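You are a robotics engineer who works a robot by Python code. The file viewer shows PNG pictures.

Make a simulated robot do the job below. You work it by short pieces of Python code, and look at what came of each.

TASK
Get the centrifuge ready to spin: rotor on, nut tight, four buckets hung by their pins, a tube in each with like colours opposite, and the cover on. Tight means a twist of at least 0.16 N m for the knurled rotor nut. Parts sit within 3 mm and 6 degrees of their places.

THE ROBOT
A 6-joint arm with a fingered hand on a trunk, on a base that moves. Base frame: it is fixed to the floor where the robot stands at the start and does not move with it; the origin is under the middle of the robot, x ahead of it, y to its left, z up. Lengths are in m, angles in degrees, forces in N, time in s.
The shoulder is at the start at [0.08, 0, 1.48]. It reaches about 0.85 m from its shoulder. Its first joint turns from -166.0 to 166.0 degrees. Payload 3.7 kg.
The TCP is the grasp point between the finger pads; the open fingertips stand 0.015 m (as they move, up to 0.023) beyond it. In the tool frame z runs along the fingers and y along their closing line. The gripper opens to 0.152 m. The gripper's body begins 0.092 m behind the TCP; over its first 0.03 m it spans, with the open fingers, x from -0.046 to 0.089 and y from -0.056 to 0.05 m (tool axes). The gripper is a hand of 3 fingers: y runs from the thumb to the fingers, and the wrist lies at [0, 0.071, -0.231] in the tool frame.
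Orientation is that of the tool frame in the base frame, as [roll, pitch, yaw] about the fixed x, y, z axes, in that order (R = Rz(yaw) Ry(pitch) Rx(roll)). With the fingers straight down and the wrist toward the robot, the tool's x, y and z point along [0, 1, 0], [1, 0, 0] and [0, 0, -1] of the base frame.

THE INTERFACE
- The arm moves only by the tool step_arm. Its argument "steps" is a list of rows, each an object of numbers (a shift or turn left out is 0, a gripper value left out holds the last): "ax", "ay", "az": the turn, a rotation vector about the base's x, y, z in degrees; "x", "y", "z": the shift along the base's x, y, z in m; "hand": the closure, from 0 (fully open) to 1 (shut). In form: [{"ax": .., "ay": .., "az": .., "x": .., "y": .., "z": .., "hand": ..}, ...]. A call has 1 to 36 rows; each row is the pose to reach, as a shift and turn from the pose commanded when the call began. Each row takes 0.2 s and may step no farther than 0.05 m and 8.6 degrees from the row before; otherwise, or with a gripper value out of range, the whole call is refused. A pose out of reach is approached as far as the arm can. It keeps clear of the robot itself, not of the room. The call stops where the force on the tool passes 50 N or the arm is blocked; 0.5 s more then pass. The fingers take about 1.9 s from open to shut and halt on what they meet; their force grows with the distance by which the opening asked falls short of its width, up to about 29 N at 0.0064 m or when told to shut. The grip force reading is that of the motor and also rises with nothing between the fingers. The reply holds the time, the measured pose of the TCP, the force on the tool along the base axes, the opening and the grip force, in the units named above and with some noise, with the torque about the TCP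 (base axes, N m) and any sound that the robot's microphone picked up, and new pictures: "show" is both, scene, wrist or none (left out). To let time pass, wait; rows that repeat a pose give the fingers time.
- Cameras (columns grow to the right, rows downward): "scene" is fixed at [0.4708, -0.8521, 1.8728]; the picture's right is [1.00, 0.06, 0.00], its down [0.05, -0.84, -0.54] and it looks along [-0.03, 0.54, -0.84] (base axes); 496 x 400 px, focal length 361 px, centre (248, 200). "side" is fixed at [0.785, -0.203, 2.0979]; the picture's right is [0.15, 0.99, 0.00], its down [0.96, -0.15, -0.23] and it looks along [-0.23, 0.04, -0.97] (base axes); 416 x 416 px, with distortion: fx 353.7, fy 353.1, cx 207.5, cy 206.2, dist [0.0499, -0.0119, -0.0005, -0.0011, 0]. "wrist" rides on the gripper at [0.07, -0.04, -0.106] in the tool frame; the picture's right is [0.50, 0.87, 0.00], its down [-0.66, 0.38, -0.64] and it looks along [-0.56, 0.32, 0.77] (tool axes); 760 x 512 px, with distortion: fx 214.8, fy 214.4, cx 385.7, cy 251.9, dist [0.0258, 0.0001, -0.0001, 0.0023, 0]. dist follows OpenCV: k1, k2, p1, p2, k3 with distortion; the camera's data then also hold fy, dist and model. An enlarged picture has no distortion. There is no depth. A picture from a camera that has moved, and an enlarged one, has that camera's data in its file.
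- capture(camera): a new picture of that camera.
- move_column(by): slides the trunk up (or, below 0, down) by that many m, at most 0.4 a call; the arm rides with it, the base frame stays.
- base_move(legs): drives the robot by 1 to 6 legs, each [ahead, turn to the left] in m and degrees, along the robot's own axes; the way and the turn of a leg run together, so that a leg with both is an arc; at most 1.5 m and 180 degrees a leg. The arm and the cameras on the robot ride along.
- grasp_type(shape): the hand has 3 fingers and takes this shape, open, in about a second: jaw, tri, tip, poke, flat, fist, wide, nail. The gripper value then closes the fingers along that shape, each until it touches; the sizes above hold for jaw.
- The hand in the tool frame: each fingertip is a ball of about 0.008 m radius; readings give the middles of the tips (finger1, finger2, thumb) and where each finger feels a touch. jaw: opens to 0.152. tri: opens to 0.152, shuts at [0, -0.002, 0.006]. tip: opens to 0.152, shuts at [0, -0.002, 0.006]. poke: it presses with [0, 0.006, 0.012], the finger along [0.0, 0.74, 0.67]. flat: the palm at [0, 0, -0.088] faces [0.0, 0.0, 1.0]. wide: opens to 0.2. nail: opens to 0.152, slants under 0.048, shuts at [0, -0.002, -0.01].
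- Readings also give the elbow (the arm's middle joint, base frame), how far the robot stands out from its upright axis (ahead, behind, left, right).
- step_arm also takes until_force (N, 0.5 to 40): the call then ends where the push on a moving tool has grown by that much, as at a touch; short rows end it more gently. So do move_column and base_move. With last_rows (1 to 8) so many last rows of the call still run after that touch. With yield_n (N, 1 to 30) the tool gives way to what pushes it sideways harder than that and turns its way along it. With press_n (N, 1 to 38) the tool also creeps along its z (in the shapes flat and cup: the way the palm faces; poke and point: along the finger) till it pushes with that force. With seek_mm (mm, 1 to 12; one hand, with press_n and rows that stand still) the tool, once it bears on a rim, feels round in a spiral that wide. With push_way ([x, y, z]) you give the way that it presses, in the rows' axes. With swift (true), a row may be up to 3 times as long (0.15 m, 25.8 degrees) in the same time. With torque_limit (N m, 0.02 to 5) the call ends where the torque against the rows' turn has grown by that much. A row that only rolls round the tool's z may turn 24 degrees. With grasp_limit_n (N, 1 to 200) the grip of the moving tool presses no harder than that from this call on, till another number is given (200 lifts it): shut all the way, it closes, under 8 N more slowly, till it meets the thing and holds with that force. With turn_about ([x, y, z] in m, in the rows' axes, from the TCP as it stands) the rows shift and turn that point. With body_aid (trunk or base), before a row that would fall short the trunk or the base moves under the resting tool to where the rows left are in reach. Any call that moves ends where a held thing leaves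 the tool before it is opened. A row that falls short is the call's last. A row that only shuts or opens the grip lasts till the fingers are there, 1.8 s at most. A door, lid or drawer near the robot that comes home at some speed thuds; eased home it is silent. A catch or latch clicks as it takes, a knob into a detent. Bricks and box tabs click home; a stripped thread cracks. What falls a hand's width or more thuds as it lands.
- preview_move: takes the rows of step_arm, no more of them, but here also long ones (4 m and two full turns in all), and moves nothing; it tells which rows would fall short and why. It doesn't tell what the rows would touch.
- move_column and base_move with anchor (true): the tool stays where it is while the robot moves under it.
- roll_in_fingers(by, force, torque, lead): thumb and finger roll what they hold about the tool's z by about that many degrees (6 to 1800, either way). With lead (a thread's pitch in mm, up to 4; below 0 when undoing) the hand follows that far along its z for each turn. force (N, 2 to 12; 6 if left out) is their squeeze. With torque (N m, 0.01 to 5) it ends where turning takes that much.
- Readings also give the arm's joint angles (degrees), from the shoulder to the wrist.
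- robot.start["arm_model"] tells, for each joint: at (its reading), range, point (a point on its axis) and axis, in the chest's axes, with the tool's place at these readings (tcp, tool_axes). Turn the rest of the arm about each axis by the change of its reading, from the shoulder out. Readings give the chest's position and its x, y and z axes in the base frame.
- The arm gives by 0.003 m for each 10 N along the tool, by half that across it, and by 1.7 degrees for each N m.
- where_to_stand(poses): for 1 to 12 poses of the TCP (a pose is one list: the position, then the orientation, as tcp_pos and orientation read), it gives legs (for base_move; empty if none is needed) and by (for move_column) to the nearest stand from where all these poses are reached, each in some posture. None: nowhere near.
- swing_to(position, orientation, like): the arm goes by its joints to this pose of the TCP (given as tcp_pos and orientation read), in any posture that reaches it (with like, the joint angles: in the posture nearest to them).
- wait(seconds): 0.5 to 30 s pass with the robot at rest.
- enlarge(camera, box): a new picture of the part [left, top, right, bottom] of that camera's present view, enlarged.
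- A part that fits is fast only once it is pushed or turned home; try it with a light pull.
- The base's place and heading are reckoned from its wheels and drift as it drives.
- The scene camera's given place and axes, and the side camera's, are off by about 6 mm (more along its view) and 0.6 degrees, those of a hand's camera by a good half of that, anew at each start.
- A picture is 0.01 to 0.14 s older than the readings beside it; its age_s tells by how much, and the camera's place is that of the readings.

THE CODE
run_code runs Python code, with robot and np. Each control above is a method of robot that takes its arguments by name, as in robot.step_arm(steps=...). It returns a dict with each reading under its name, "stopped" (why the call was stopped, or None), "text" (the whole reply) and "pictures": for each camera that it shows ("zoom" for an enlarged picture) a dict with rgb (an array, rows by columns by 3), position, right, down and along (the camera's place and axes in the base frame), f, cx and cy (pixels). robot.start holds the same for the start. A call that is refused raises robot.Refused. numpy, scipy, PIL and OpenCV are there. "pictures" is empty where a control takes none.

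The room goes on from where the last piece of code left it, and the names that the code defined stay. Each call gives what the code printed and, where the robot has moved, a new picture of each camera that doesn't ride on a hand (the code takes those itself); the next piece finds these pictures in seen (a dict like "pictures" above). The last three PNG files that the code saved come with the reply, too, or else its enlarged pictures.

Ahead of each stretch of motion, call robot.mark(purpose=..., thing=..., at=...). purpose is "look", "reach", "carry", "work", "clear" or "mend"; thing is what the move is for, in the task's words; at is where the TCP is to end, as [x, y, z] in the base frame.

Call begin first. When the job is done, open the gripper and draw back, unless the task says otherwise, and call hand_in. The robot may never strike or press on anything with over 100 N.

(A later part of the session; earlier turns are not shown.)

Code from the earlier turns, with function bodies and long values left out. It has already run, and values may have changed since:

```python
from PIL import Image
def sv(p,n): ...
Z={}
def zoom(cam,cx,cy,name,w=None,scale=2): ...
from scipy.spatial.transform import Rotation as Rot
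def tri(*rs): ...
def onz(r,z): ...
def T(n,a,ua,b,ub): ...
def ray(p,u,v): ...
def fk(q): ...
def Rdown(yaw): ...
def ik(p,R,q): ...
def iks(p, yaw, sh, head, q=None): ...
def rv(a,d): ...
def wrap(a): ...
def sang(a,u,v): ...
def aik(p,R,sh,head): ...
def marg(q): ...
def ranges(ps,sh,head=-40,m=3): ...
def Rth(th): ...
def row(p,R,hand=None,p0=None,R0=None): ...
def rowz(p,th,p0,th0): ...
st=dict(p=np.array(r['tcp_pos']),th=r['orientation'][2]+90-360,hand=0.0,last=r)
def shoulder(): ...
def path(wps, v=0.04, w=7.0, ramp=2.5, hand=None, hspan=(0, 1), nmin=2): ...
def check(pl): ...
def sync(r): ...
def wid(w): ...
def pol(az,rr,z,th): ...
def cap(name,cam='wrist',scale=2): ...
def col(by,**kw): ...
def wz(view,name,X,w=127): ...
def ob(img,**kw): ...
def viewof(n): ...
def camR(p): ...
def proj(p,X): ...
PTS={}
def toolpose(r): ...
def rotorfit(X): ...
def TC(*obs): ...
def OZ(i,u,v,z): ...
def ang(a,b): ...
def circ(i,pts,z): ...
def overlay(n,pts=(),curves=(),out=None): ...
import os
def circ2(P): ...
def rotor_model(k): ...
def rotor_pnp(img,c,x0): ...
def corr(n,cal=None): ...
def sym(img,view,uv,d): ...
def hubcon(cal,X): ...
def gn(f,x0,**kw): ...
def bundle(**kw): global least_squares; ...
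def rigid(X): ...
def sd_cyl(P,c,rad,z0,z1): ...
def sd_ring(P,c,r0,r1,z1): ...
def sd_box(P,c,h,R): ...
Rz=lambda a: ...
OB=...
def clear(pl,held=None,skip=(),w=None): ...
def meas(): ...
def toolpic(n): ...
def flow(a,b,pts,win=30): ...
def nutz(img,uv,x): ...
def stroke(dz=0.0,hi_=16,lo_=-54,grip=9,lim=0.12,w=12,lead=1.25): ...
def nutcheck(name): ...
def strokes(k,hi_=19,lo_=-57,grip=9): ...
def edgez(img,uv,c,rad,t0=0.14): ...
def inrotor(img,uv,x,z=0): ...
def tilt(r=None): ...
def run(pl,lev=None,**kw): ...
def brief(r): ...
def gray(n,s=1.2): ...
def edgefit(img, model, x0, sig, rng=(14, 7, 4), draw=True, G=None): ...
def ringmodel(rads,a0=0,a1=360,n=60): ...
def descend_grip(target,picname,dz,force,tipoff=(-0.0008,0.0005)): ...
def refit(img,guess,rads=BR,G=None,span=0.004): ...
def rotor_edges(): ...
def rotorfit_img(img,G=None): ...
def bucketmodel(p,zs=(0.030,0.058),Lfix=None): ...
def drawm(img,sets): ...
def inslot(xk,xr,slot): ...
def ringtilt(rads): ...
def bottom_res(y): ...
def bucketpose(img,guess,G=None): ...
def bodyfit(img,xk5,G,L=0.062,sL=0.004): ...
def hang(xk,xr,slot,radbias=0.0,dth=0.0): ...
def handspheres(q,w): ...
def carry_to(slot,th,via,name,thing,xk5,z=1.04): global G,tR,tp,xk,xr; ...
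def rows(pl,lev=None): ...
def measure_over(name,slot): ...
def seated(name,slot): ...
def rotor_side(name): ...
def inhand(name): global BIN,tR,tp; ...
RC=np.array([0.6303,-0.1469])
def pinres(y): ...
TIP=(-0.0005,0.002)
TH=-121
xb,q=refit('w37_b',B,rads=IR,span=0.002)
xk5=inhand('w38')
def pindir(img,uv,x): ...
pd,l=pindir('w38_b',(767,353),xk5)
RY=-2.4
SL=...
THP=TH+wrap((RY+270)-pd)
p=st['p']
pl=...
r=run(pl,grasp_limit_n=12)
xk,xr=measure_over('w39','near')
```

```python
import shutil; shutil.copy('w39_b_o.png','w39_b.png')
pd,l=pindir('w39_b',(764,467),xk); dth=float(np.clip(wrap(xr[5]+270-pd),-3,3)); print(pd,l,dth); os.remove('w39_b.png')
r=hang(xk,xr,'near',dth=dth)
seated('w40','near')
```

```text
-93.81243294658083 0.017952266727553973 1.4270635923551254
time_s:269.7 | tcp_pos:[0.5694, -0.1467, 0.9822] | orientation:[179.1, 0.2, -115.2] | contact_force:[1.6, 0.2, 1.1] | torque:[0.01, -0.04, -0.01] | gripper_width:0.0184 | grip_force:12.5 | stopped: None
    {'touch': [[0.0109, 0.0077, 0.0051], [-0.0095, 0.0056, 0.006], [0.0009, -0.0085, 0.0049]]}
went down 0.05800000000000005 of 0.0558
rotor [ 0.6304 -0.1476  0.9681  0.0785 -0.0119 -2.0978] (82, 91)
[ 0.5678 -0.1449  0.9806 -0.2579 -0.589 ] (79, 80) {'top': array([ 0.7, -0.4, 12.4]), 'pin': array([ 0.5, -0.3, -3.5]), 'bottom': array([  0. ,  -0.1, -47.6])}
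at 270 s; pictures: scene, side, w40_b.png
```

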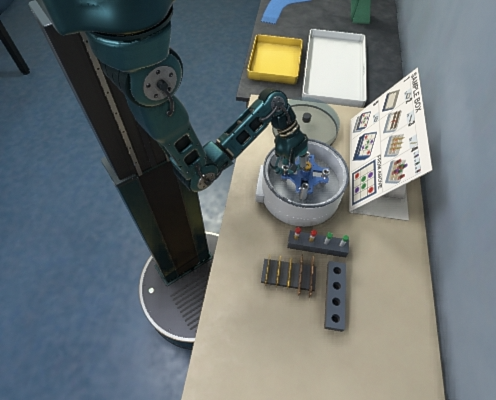

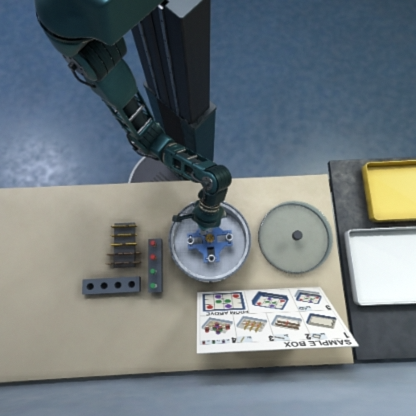

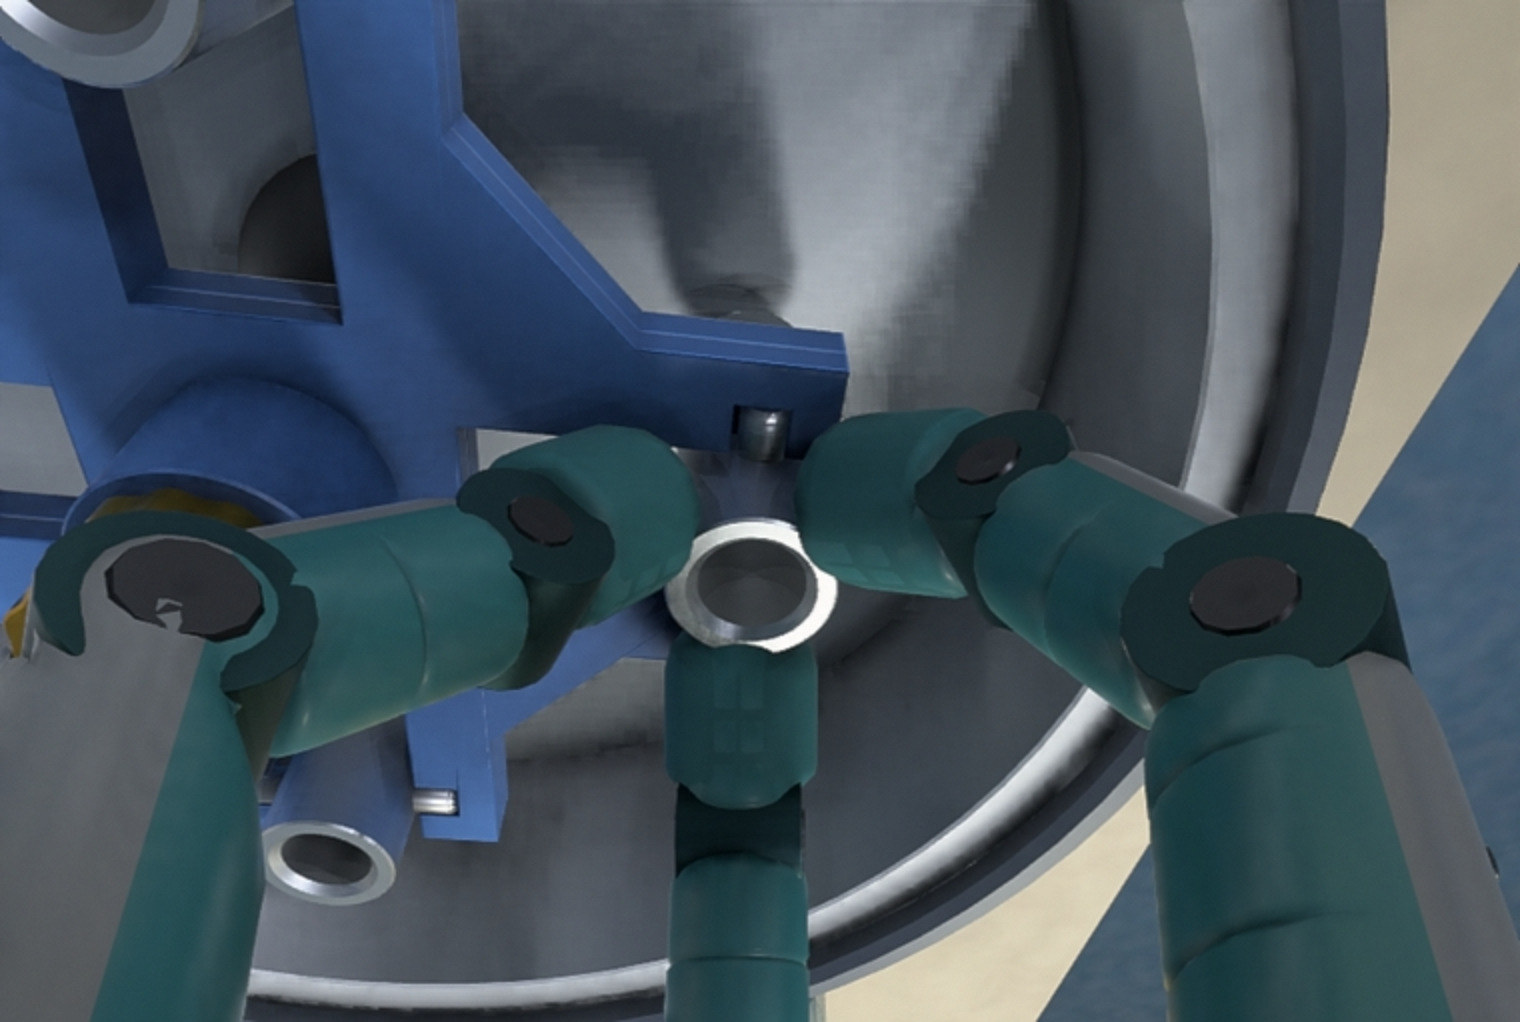

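```python
robot.mark(purpose='clear',thing='fourth bucket',at=[0.569,-0.147,1.02])
r=run([(np.r_[st['p']+[-0.0003,0,0.0008],st['th']],wid(0.029))]*2); print(r['fingertips'])
OB['bN']=lambda P:sd_cyl(P,SL['near'],0.011,0.92,0.983)
sh,hd=shoulder()
for k,v in SL.items(): print(k,ranges([np.r_[v,1.0],np.r_[v,1.078]],sh,hd,m=3))
B=PTS['t0']; p=st['p']; TH=-35; tg=B[:2]-(Rth(TH)@np.r_[TIP,0])[:2]
pl=path([[p[0]-0.001,p[1]-0.001,1.014,-26],[0.583,-0.22,1.03,-28],[0.607,-0.305,1.008,-33],[tg[0],tg[1]+0.002,0.977,TH],[tg[0],tg[1],0.962,TH]],v=0.028,ramp=3)
print(check(pl),clear(pl))
robot.mark(purpose='reach',thing='first red tube',at=[float(tg[0]),float(tg[1]),0.936])
r=run(pl,lev=(tilt(),2,8)); print(tilt(),r['fingertips'])
cap('w41'); os.remove('w41.png'); tp,tR=toolpic('w41'); print(tp); wz('w41','w41_t',B-[0,0,0.01],w=220)
zoom('side',209,238,'si_r41'); print(rotor_side('si_r41'))
```

```text
time_s:271.2 | tcp_pos:[0.5672, -0.1463, 0.9838] | orientation:[179.1, 0.1, -115.2] | contact_force:[0.0, -0.4, 0.9] | torque:[0.0, 0.01, 0.02] | gripper_width:0.0283 | grip_force:0.1 | stopped: None
[[0.0189, 0.0116, 0.0063], [-0.019, 0.0106, 0.0059], [0.0001, -0.0232, 0.0065]]
far {-1: (-51, 12), 1: (39, 102)}
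left {-1: (-36, 24), 1: (51, 108)}
near {-1: (-21, 21), 1: (48, 93)}
right {-1: (-39, 6), 1: (36, 81)}
(13, np.float64(11.7), 2, array([ -96.,    6.,  115.,  -39., -103., -124.])) {'bowl': (5, 12), 'stud': (14, 0), 'hub': (8, 0), 'rotor': (3, 0), 't0': (13, 12), 't1': (18, 12), 'nut': (3, 0), 'bN': (2, 0)}
time_s:274.2 | tcp_pos:[0.6138, -0.3375, 0.9617] | orientation:[179.7, -0.1, -125.0] | contact_force:[-0.5, -0.2, -0.8] | torque:[0.01, 0.01, 0.0] | gripper_width:0.0286 | grip_force:0.0 | stopped: None
[-0.0902 -0.3031 -0.    ] [[0.0189, 0.0116, 0.0063], [-0.0195, 0.011, 0.0052], [0.0001, -0.0232, 0.0065]]
[ 0.6141 -0.338   0.9619]
(array([ 0.63  , -0.1465, -2.3022]), (303, 312))
at 274 s; pictures: scene, side, w41_t.png, si_r41.png
```

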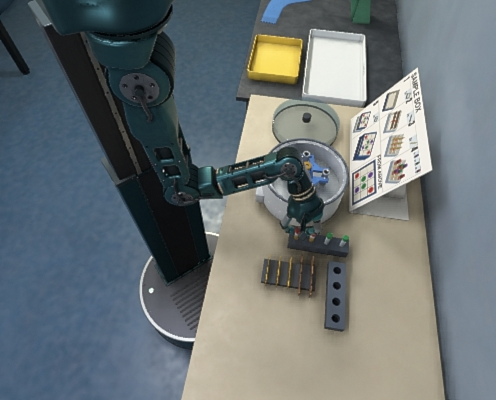

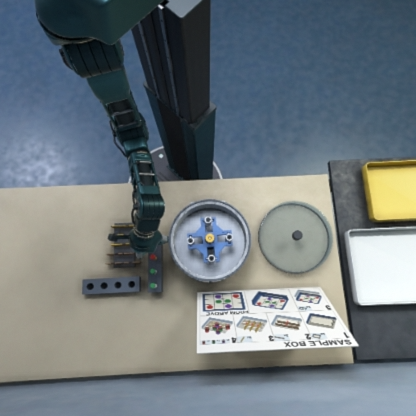

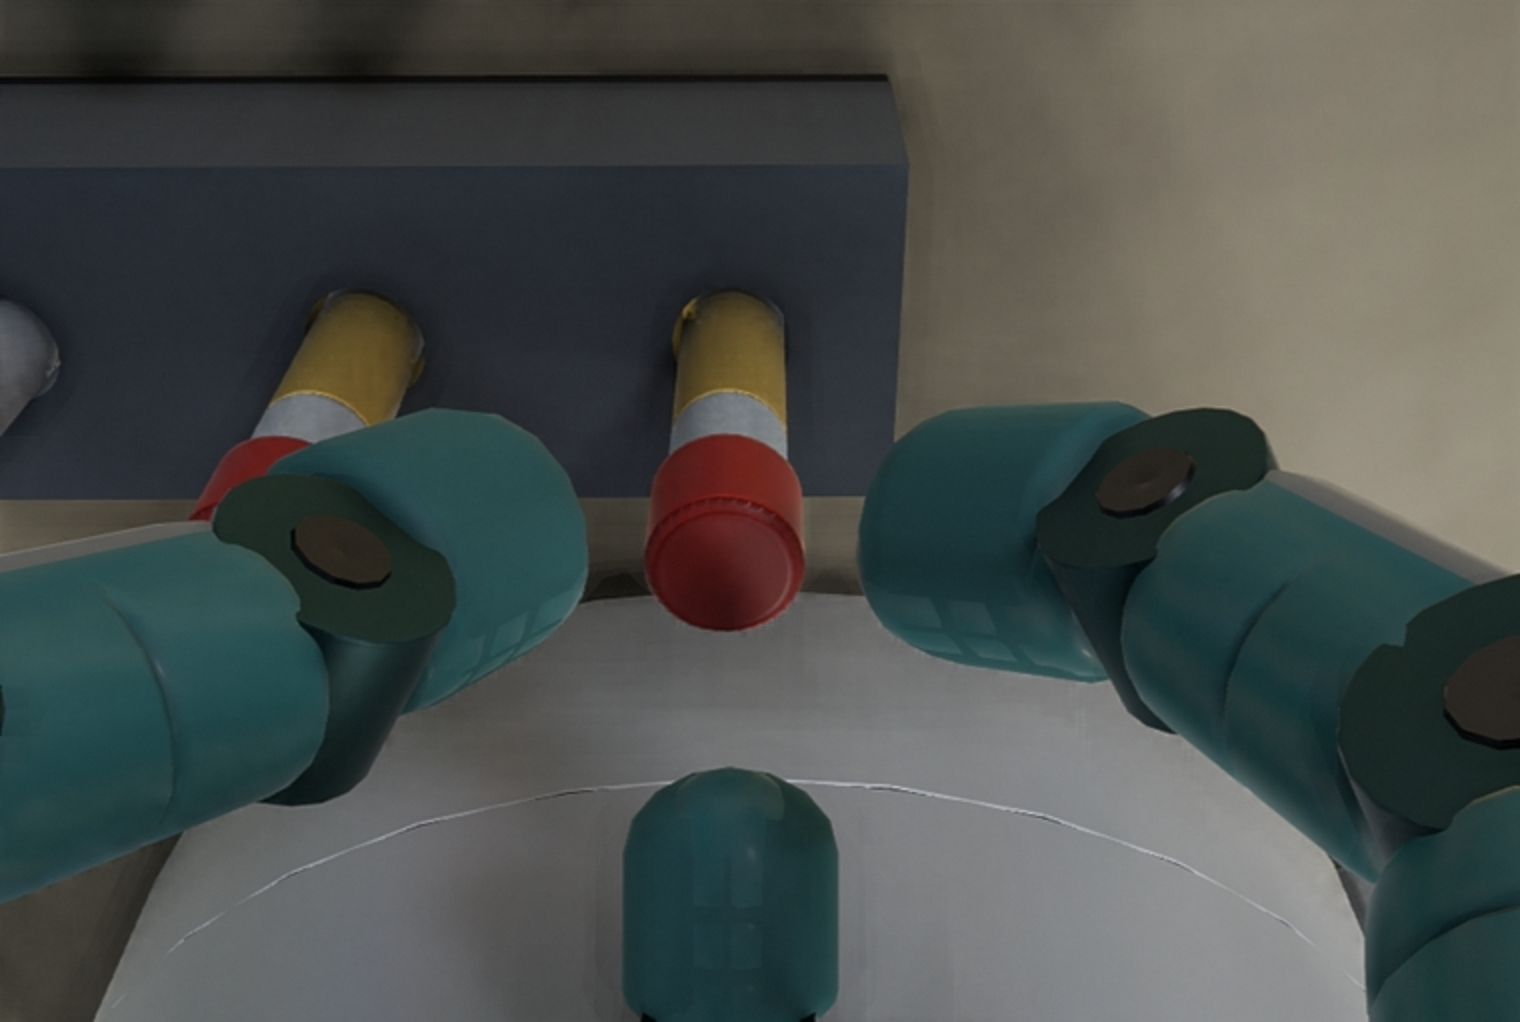

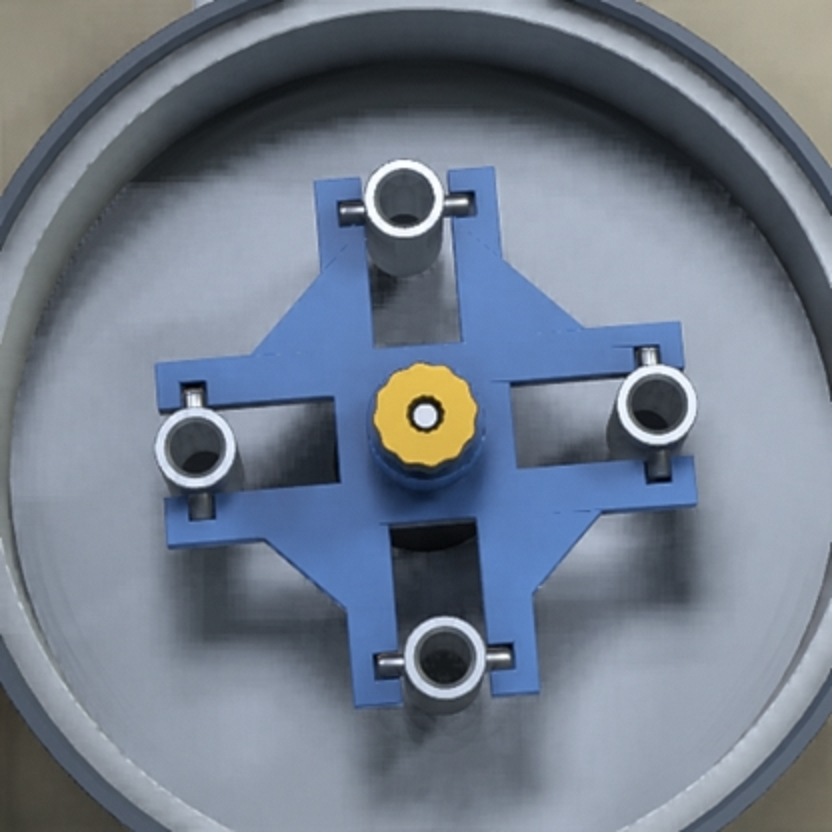

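```python
def clr_at(q,w,skip=()):
    S=handspheres(np.array(q),w); return {k:round(float((f(S[:,:3])-S[:,3]).min()*1000)) for k,f in OB.items() if k not in skip and (f(S[:,:3])-S[:,3]).min()<0.015}
for i,k in enumerate(('t0','t1','t2','t3')):
    for th in (-60,-70,-78,-85):
        q=np.r_[PTS[k][:2],0.937,th]; print(k,th,clr_at(q,0.028,skip=['t%d'%j for j in range(i+1)]),[round(marg(aik(np.r_[q[:2],z],Rth(th),sh,hd))) for z in (0.937,0.965,1.0)])
xt=OZ('w41_t',725,571,PTS['t0'][2]); print(xt,xt-PTS['t0'],circ('w41_t',[(645,560),(805,560),(727,631),(665,605),(787,604)],PTS['t0'][2]-0.001))
print(OZ('w41_t',909,164,PTS['trA'][2])-PTS['trA'])
```

```text
t0 -60 {'bowl': -3} [24, 20, 14]
t0 -70 {'bowl': 2} [18, 14, 8]
t0 -78 {'bowl': 8} [13, 9, 3]
t0 -85 {'bowl': 14, 't1': 12} [9, 5, -1]
t1 -60 {'bowl': 10} [27, 22, 17]
t1 -70 {} [21, 17, 11]
t1 -78 {} [17, 12, 7]
t1 -85 {'t2': 12} [13, 8, 3]
t2 -60 {} [31, 26, 20]
t2 -70 {} [25, 21, 15]
t2 -78 {} [21, 16, 11]
t2 -85 {'t3': 12} [17, 12, 7]
t3 -60 {} [35, 30, 25]
t3 -70 {} [30, 25, 20]
t3 -78 {} [26, 21, 16]
t3 -85 {} [23, 18, 12]
[ 0.615  -0.3352  0.938 ] [ 0.0002 -0.0002  0.    ] (array([ 0.615 , -0.3353,  0.0079]), np.float64(0.0001))
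[-0.0004 -0.0004  0.    ]
at 274 s; pictures: none, as the robot has not moved
```

```python
TIP=(-0.0005,0.0018); TH=-77
tp,tR=toolpic('w41'); p=st['p']+(xt+[0,0,-0.0015]-tp-Rth(TH)@np.r_[TIP,0])
pl=path([[p[0],p[1],0.958,-64],[p[0],p[1],0.950,TH+1],[p[0],p[1],p[2],TH]],v=0.007,w=8,ramp=1.5); print(check(pl),clear(pl))
pl+=[(pl[-1][0],None),(pl[-1][0],1.0)]
r=run(pl,grasp_limit_n=7.5); print(r['fingertips'],circ2(r['fingertips']))
cap('w42'); os.remove('w42.png'); tp,tR=toolpic('w42'); print(tp); wz('w42','w42_t',tp-[0,0,0.02],w=200)
```

```text
(9, np.float64(13.0), 5, array([ -64.,    4.,  102.,  -41., -102., -102.])) {'bowl': (5, 1), 't0': (4, 8), 't1': (14, 8)}
time_s:277.6 | tcp_pos:[0.615, -0.3363, 0.9372] | orientation:[179.9, -0.2, -166.8] | contact_force:[-0.8, -0.5, 0.4] | torque:[0.03, 0.06, 0.02] | gripper_width:0.013 | grip_force:7.2 | stopped: None
    {'mean force': [-0.07, -0.15, 0.44], 'touch': [[0.0057, 0.0045, 0.0061], [-0.0075, 0.0031, 0.0062], [-0.0017, -0.0077, 0.0048]]}
[[0.011, 0.0072, 0.0061], [-0.0122, 0.0079, 0.0061], [-0.0002, -0.0141, 0.0064]] [-0.0008 -0.0002  0.0139]
[ 0.6149 -0.3389  0.9366]
at 278 s; pictures: scene, side, w42_t.png
```

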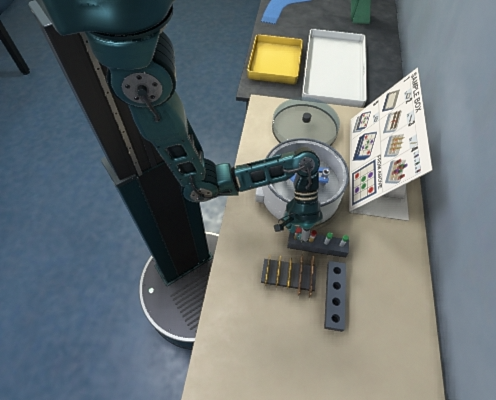

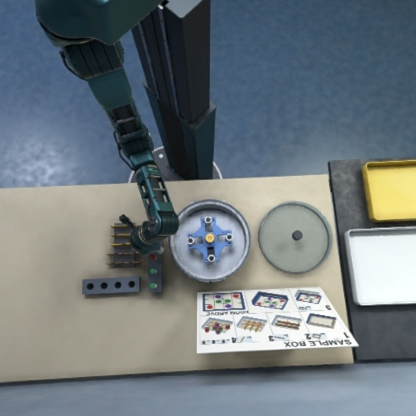

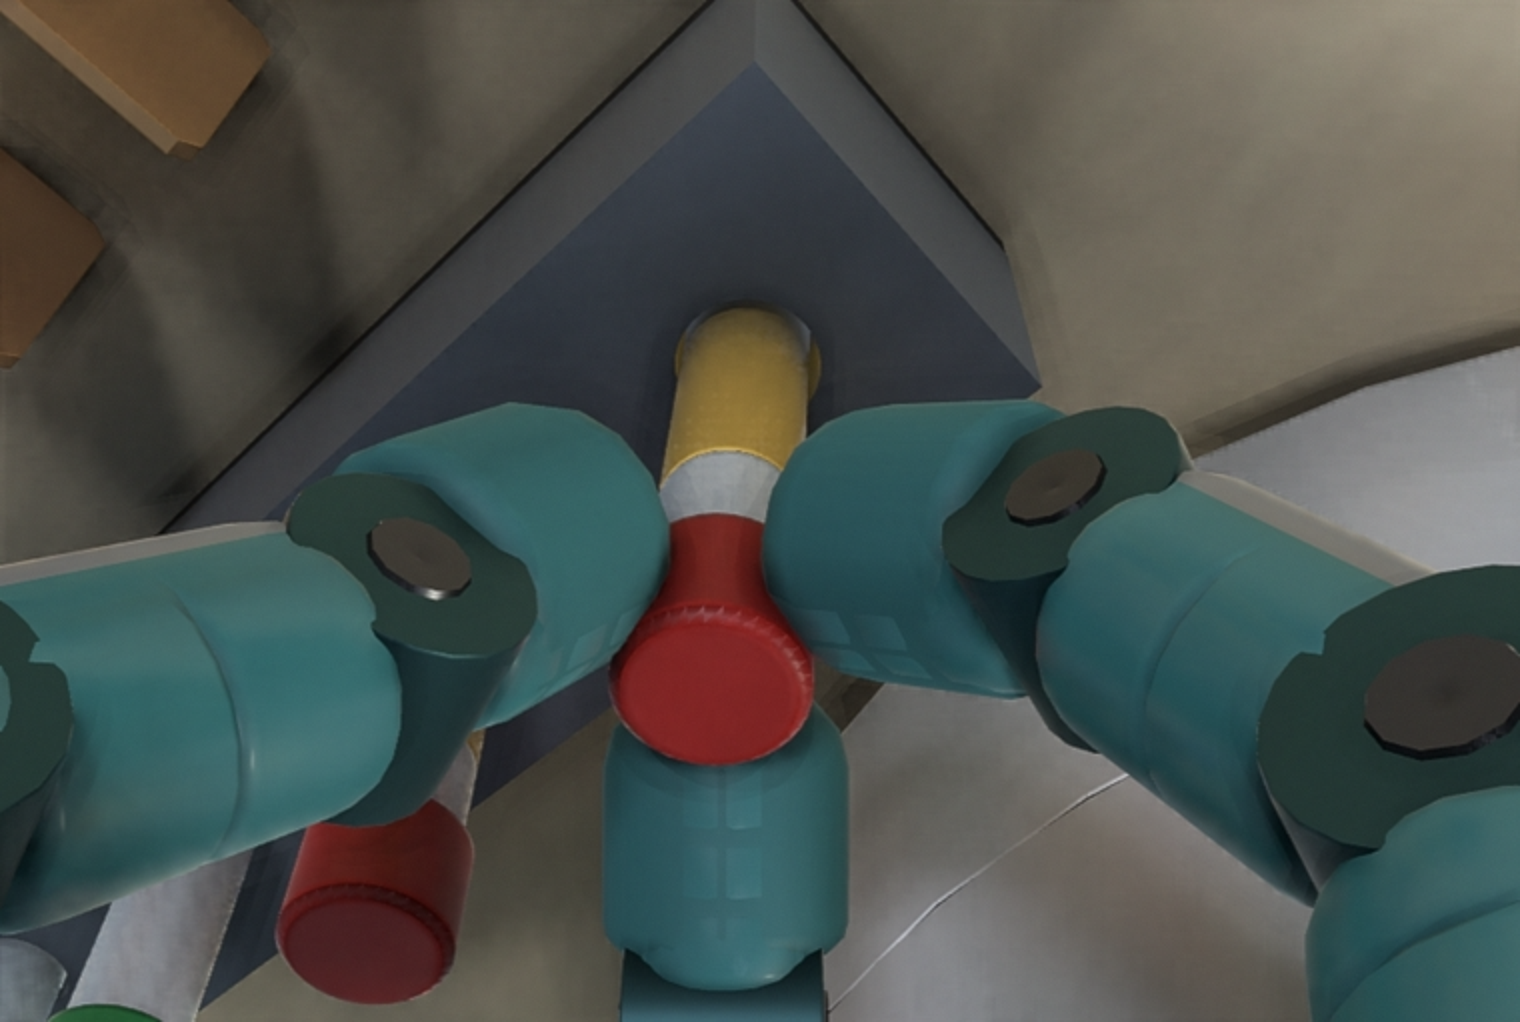

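```python
top=OZ('w42_t',710,693,0.938); hole=circ('w42_t',[(680,360),(808,362),(745,308),(700,322),(790,322)],0.8866); print(top,hole,OZ('w42_t',756,63,0.8866)-PTS['trA'])
ax=top-np.r_[hole[0][:2],0.8866]; ax/=np.linalg.norm(ax); lean=np.degrees(np.cross([0,0,1],ax)); print('lean',lean)
TIN=tR.T@(top-tp); TAX=tR.T@ax; print(TIN,TAX)
del OB['t0']
THP=-20; p=st['p']; tg=SL['left']-(Rth(THP)@TIN)[:2]
pl=path([[p[0],p[1],0.985,-74],[p[0]-0.003,p[1]+0.006,1.035,-52],[0.598,-0.275,1.076,-26],[0.588,-0.17,1.083,-16],[0.617,-0.10,1.08,-19],[tg[0],tg[1],1.07,THP]],v=0.028)
print(check(pl),clear(pl,held=(0.08,0.0065),w=0.013,skip=('trackk',)))
```

```text
[ 0.6167 -0.3385  0.938 ] (array([ 0.6142, -0.3379,  0.0066]), np.float64(0.0002)) [-0.0013 -0.0023  0.0003]
lean [ 0.6944  2.7005 -0.    ]
[-0.0019 -0.     -0.0015] [-0.0404 -0.0196 -0.999 ]
(19, np.float64(7.3), 14, array([ -92.,   13.,  122.,  -35., -108., -140.])) {'bowl': (11, 0), 'stud': (26, 15), 'hub': (21, 15), 'rotor': (22, 18), 't1': (16, 0), 'nut': (15, 15), 'bL': (7, 18), 'bN': (23, 14)}
at 278 s; pictures: none, as the robot has not moved
```

```python
pl=path([[p[0],p[1],0.985,-74],[p[0]-0.003,p[1]+0.006,1.04,-50],[0.598,-0.275,1.08,-24],[0.588,-0.17,1.087,-14],[0.617,-0.10,1.084,-18],[tg[0],tg[1],1.075,THP]],v=0.028)
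print(check(pl),clear(pl,held=(0.086,0.0065),w=0.013,skip=('trackk',)))
robot.mark(purpose='carry',thing='first red tube',at=[float(tg[0]),float(tg[1]),1.003])
r=run(pl,lev=(-lean*0.88,4,14),grasp_limit_n=10); print(r['fingertips'])
cap('w43'); os.remove('w43.png'); tp,tR=toolpic('w43'); print(tp); wz('w43','w43_t',tp-[0,0,0.05],w=220)
uv=proj(corr('sc'),tp-[0,0,0.07])[0]; zoom('scene',uv[0],uv[1],'sc_t43',w=40)
```

```text
(19, np.float64(7.3), 14, array([ -92.,   13.,  123.,  -34., -108., -143.])) {'bowl': (11, 0), 'stud': (25, 15), 'hub': (20, 15), 'rotor': (21, 18), 't1': (16, 0), 'nut': (15, 15), 'bR': (29, 12), 'bL': (6, 18), 'bN': (21, 14)}
time_s:281.9 | tcp_pos:[0.6319, -0.0878, 1.0752] | orientation:[-178.8, 1.9, -109.7] | contact_force:[0.1, -0.6, 0.1] | torque:[-0.03, -0.02, -0.04] | gripper_width:0.0134 | grip_force:10.2 | stopped: None
    {'touch': [[0.0055, 0.0038, 0.0065], [-0.0081, 0.0038, 0.006], [-0.0009, -0.0078, 0.0046]]}
[[0.0109, 0.0063, 0.0057], [-0.0122, 0.0079, 0.0061], [0.0004, -0.0138, 0.0051]]
[ 0.6328 -0.0878  1.0747]
at 282 s; pictures: scene, side, w43_t.png, sc_t43.png
```

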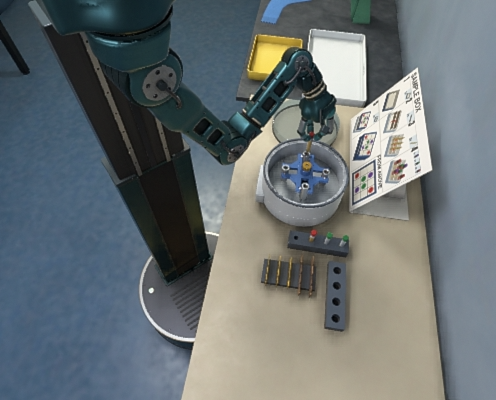

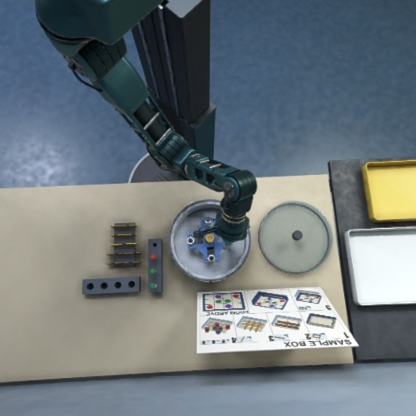

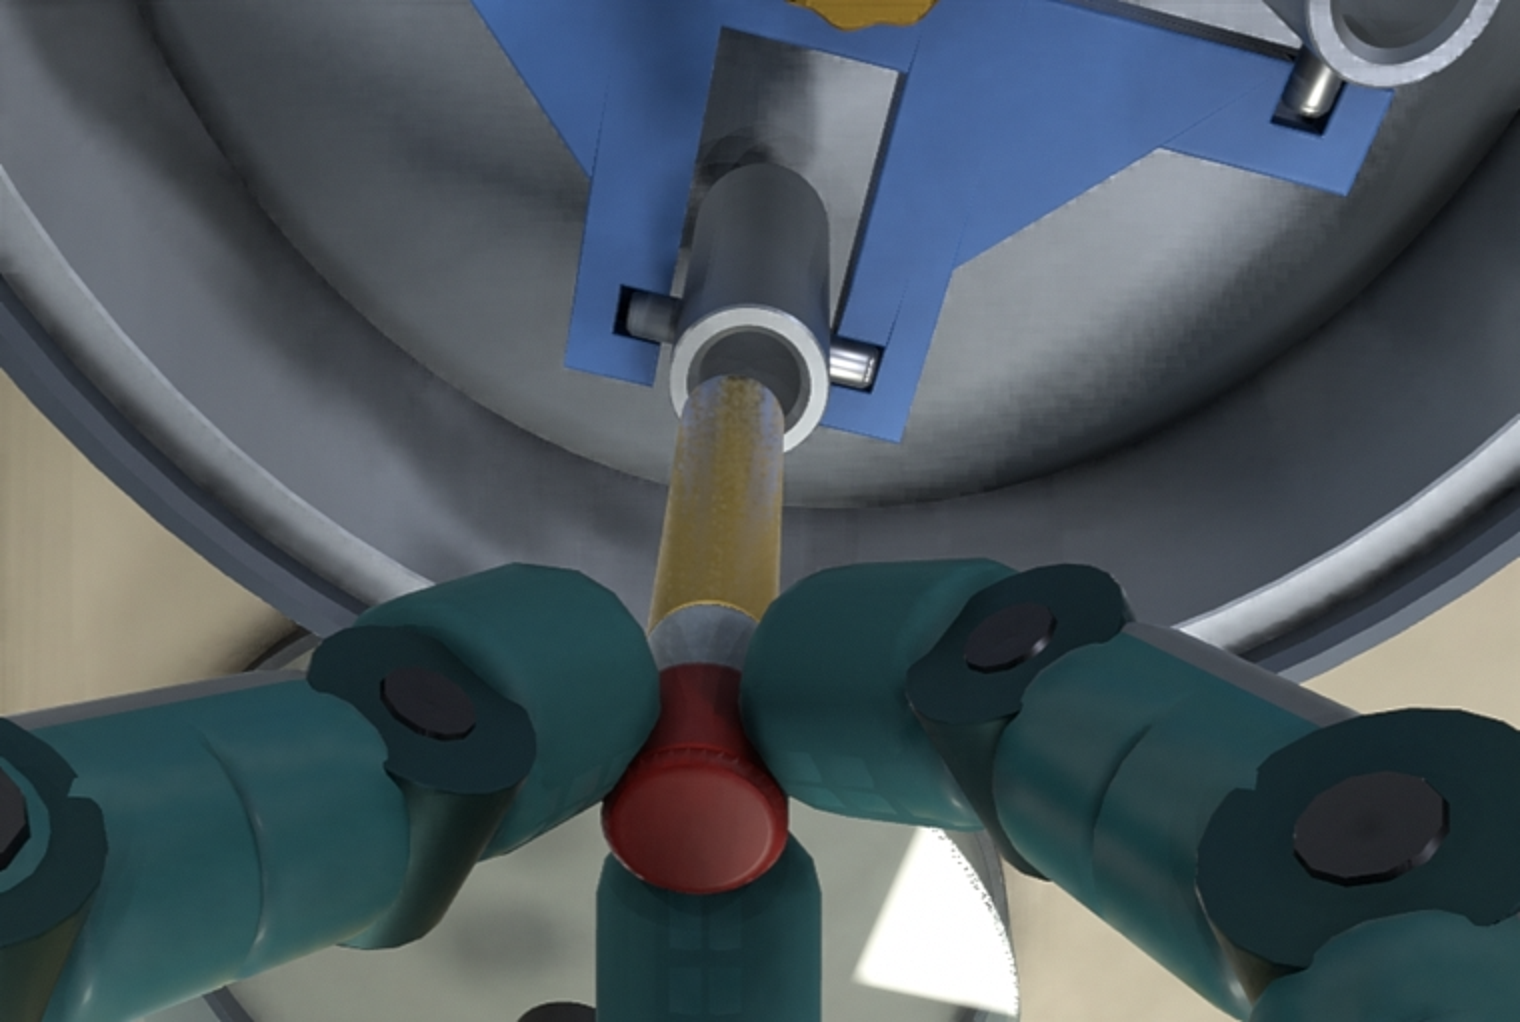

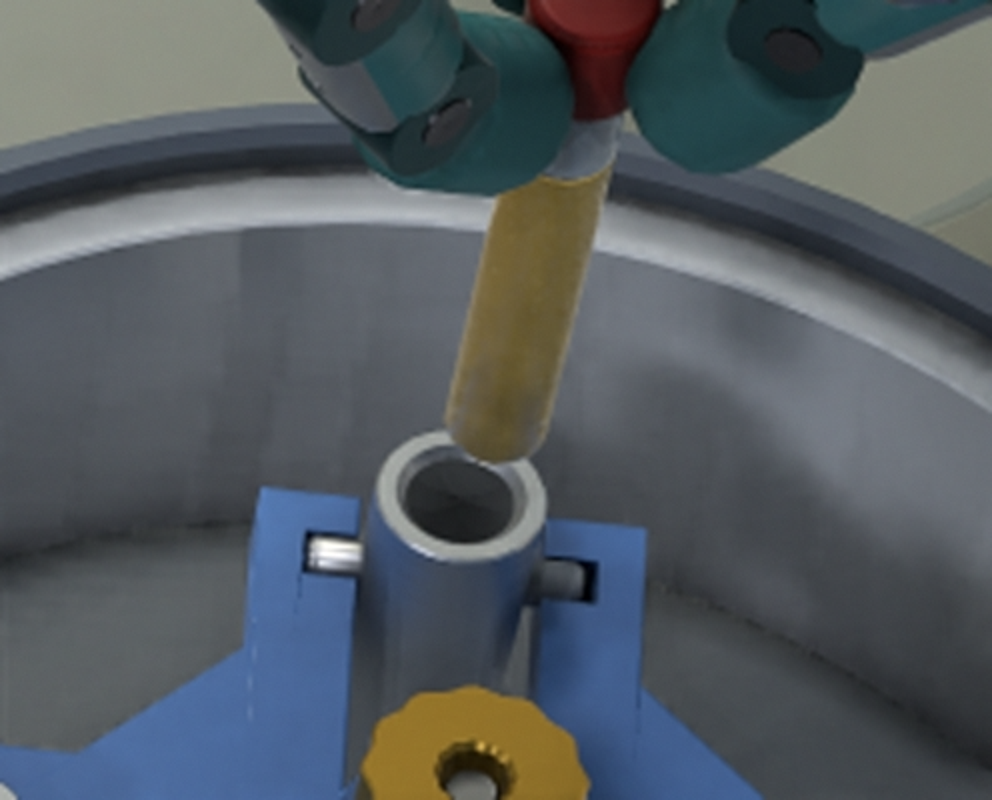

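View /workdir/runs/start0/w43_t.png

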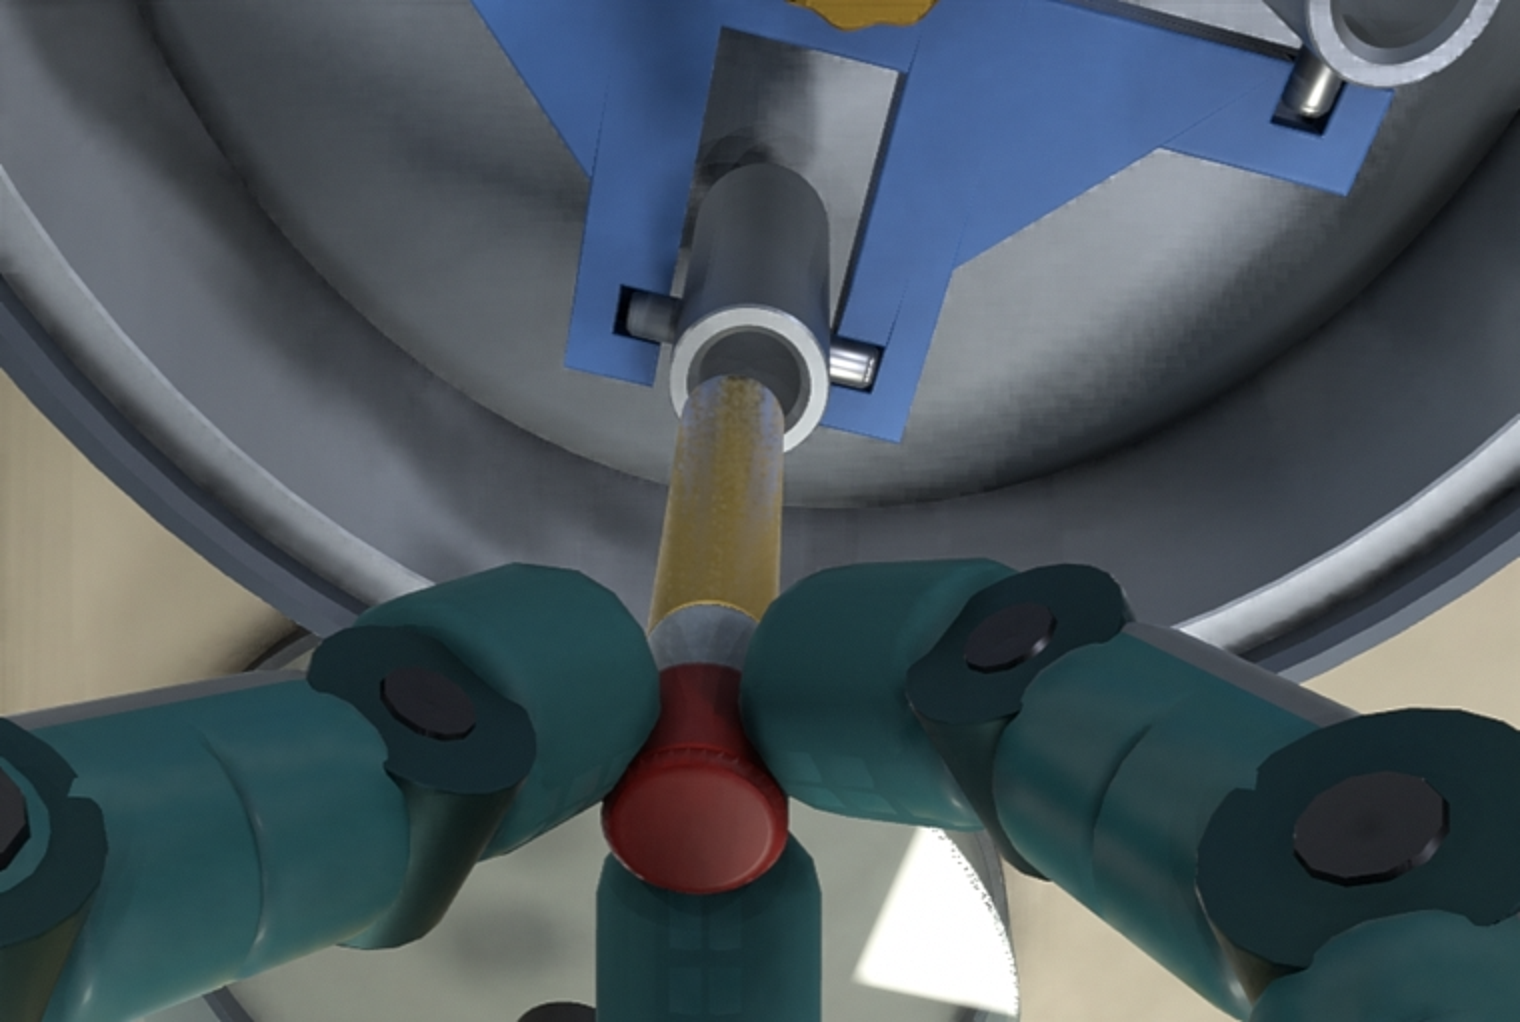

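View /workdir/runs/start0/sc_t43.png

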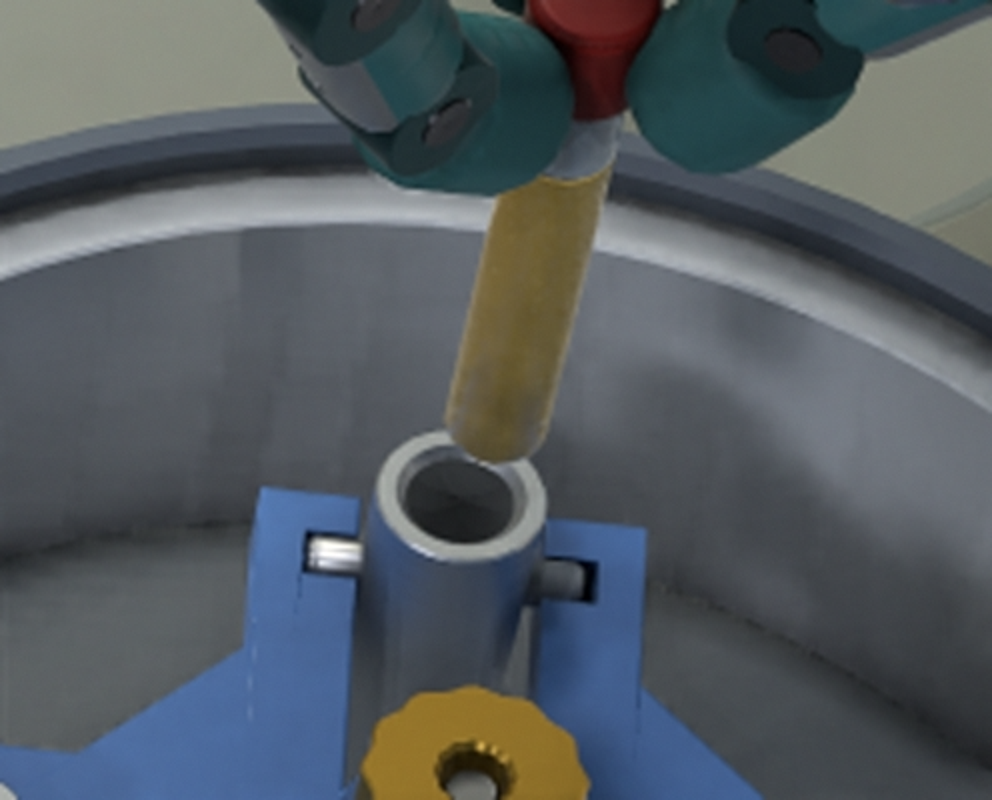

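```python
m=TC(('w43_t',750,380),('sc_t43',461,494)); b=TC(('w43_t',732,420),('sc_t43',497,418)); print(m,b)
tp,tR=toolpic('w43_t'); print(tp,tR[:,2])
for z in (0.981,0.982): print('mouth',OZ('w43_t',750,380,z),OZ('sc_t43',461,494,z))
for z in (0.993,0.996,0.999,1.002): print('bot',z,OZ('w43_t',732,420,z),OZ('sc_t43',497,418,z))
for z in (1.075,1.0765,1.078): print('cap',z,OZ('w43_t',695,828,z))
print(corr('w43_t')['position'],corr('sc_t43')['position'])
z=zoom('side',*proj(seen['side'],[0.633,-0.085,0.98])[0],'si_t43',w=70)
```

```text
(array([ 0.6319, -0.0856,  0.9832]), [np.float64(0.3), np.float64(0.3)]) (array([ 0.6338, -0.0879,  1.0011]), [np.float64(0.4), np.float64(0.4)])
[ 0.6328 -0.0878  1.0747] [ 0.0308  0.0238 -0.9992]
mouth [ 0.632  -0.0848  0.981 ] [ 0.6319 -0.0836  0.981 ]
mouth [ 0.6321 -0.0852  0.982 ] [ 0.6318 -0.0844  0.982 ]
bot 0.993 [ 0.6338 -0.0843  0.993 ] [ 0.6347 -0.0807  0.993 ]
bot 0.996 [ 0.6339 -0.0857  0.996 ] [ 0.6343 -0.0833  0.996 ]
bot 0.999 [ 0.634  -0.0871  0.999 ] [ 0.6338 -0.0859  0.999 ]
bot 1.002 [ 0.6341 -0.0885  1.002 ] [ 0.6334 -0.0884  1.002 ]
cap 1.075 [ 0.6333 -0.0848  1.075 ]
cap 1.0765 [ 0.6334 -0.0861  1.0765]
cap 1.078 [ 0.6335 -0.0873  1.078 ]
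[ 0.6397 -0.1679  1.1737] [ 0.5012 -0.8308  1.8729]
at 282 s; pictures: si_t43.png
```

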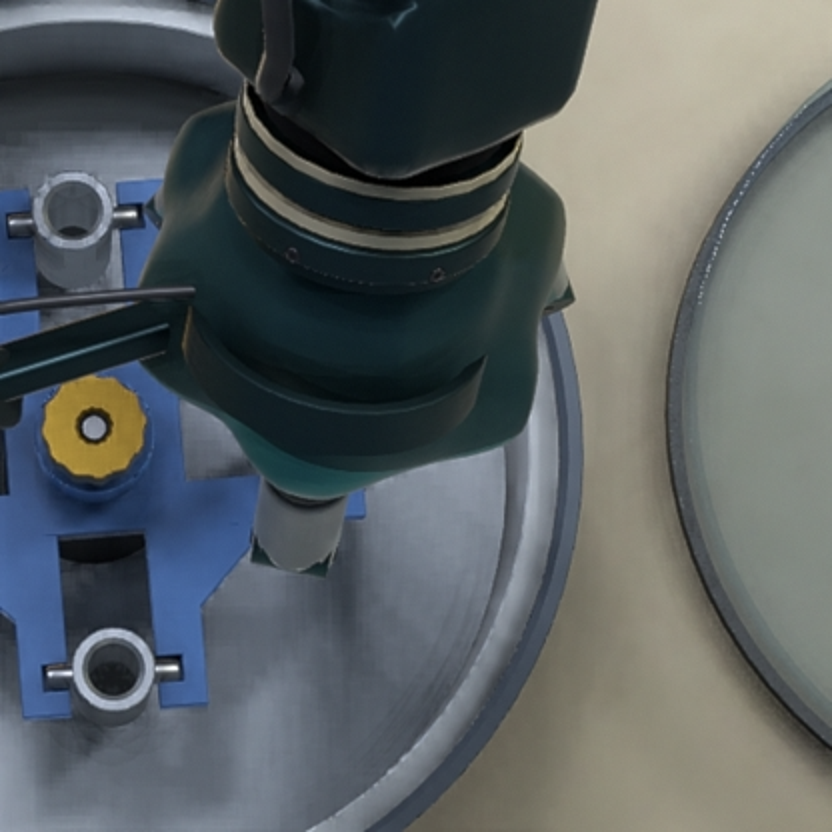

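```python
def yz(img,u,v,ref):
    o,d=ray(corr(img),u,v); mm=OZ(img,*ref,0.982); o=o-mm  # relative to mouth
    return o,d
A=[yz('w43_t',735,376,(750,380)),yz('sc_t43',497,462,(461,494))]
for shape in('flat','round'):
    M=[];B=[]
    for o,d in A:
        h=np.array([d[1],d[2]]); h/=np.linalg.norm(h); n=np.array([-h[1],h[0]])  # normal pointing to +y/+z
        if n[0]<0:n=-n
        M.append(n); B.append(n@o[1:]+(0.0065*n[0] if shape=='flat' else 0.0065))
    print(shape,np.linalg.solve(M,B))
for z in (0.995,1.0):
    print(np.linalg.norm(OZ('w43_t',679,430,z)-OZ('w43_t',784,430,z)))
print(Z['w43_t']['f'])
im=Image.open('w43_t.png').crop((620,270,900,500)).resize((1120,920),Image.BICUBIC); im.save('tmp1.png')
im=Image.open('sc_t43.png').crop((350,350,600,600)).resize((1000,1000),Image.BICUBIC); im.save('tmp2.png')
```

```text
flat [0.0002 0.0142]
round [-0.0007  0.0177]
0.013396529461673006
0.013021673300901551
745.5
at 282 s; pictures: tmp1.png, tmp2.png
```

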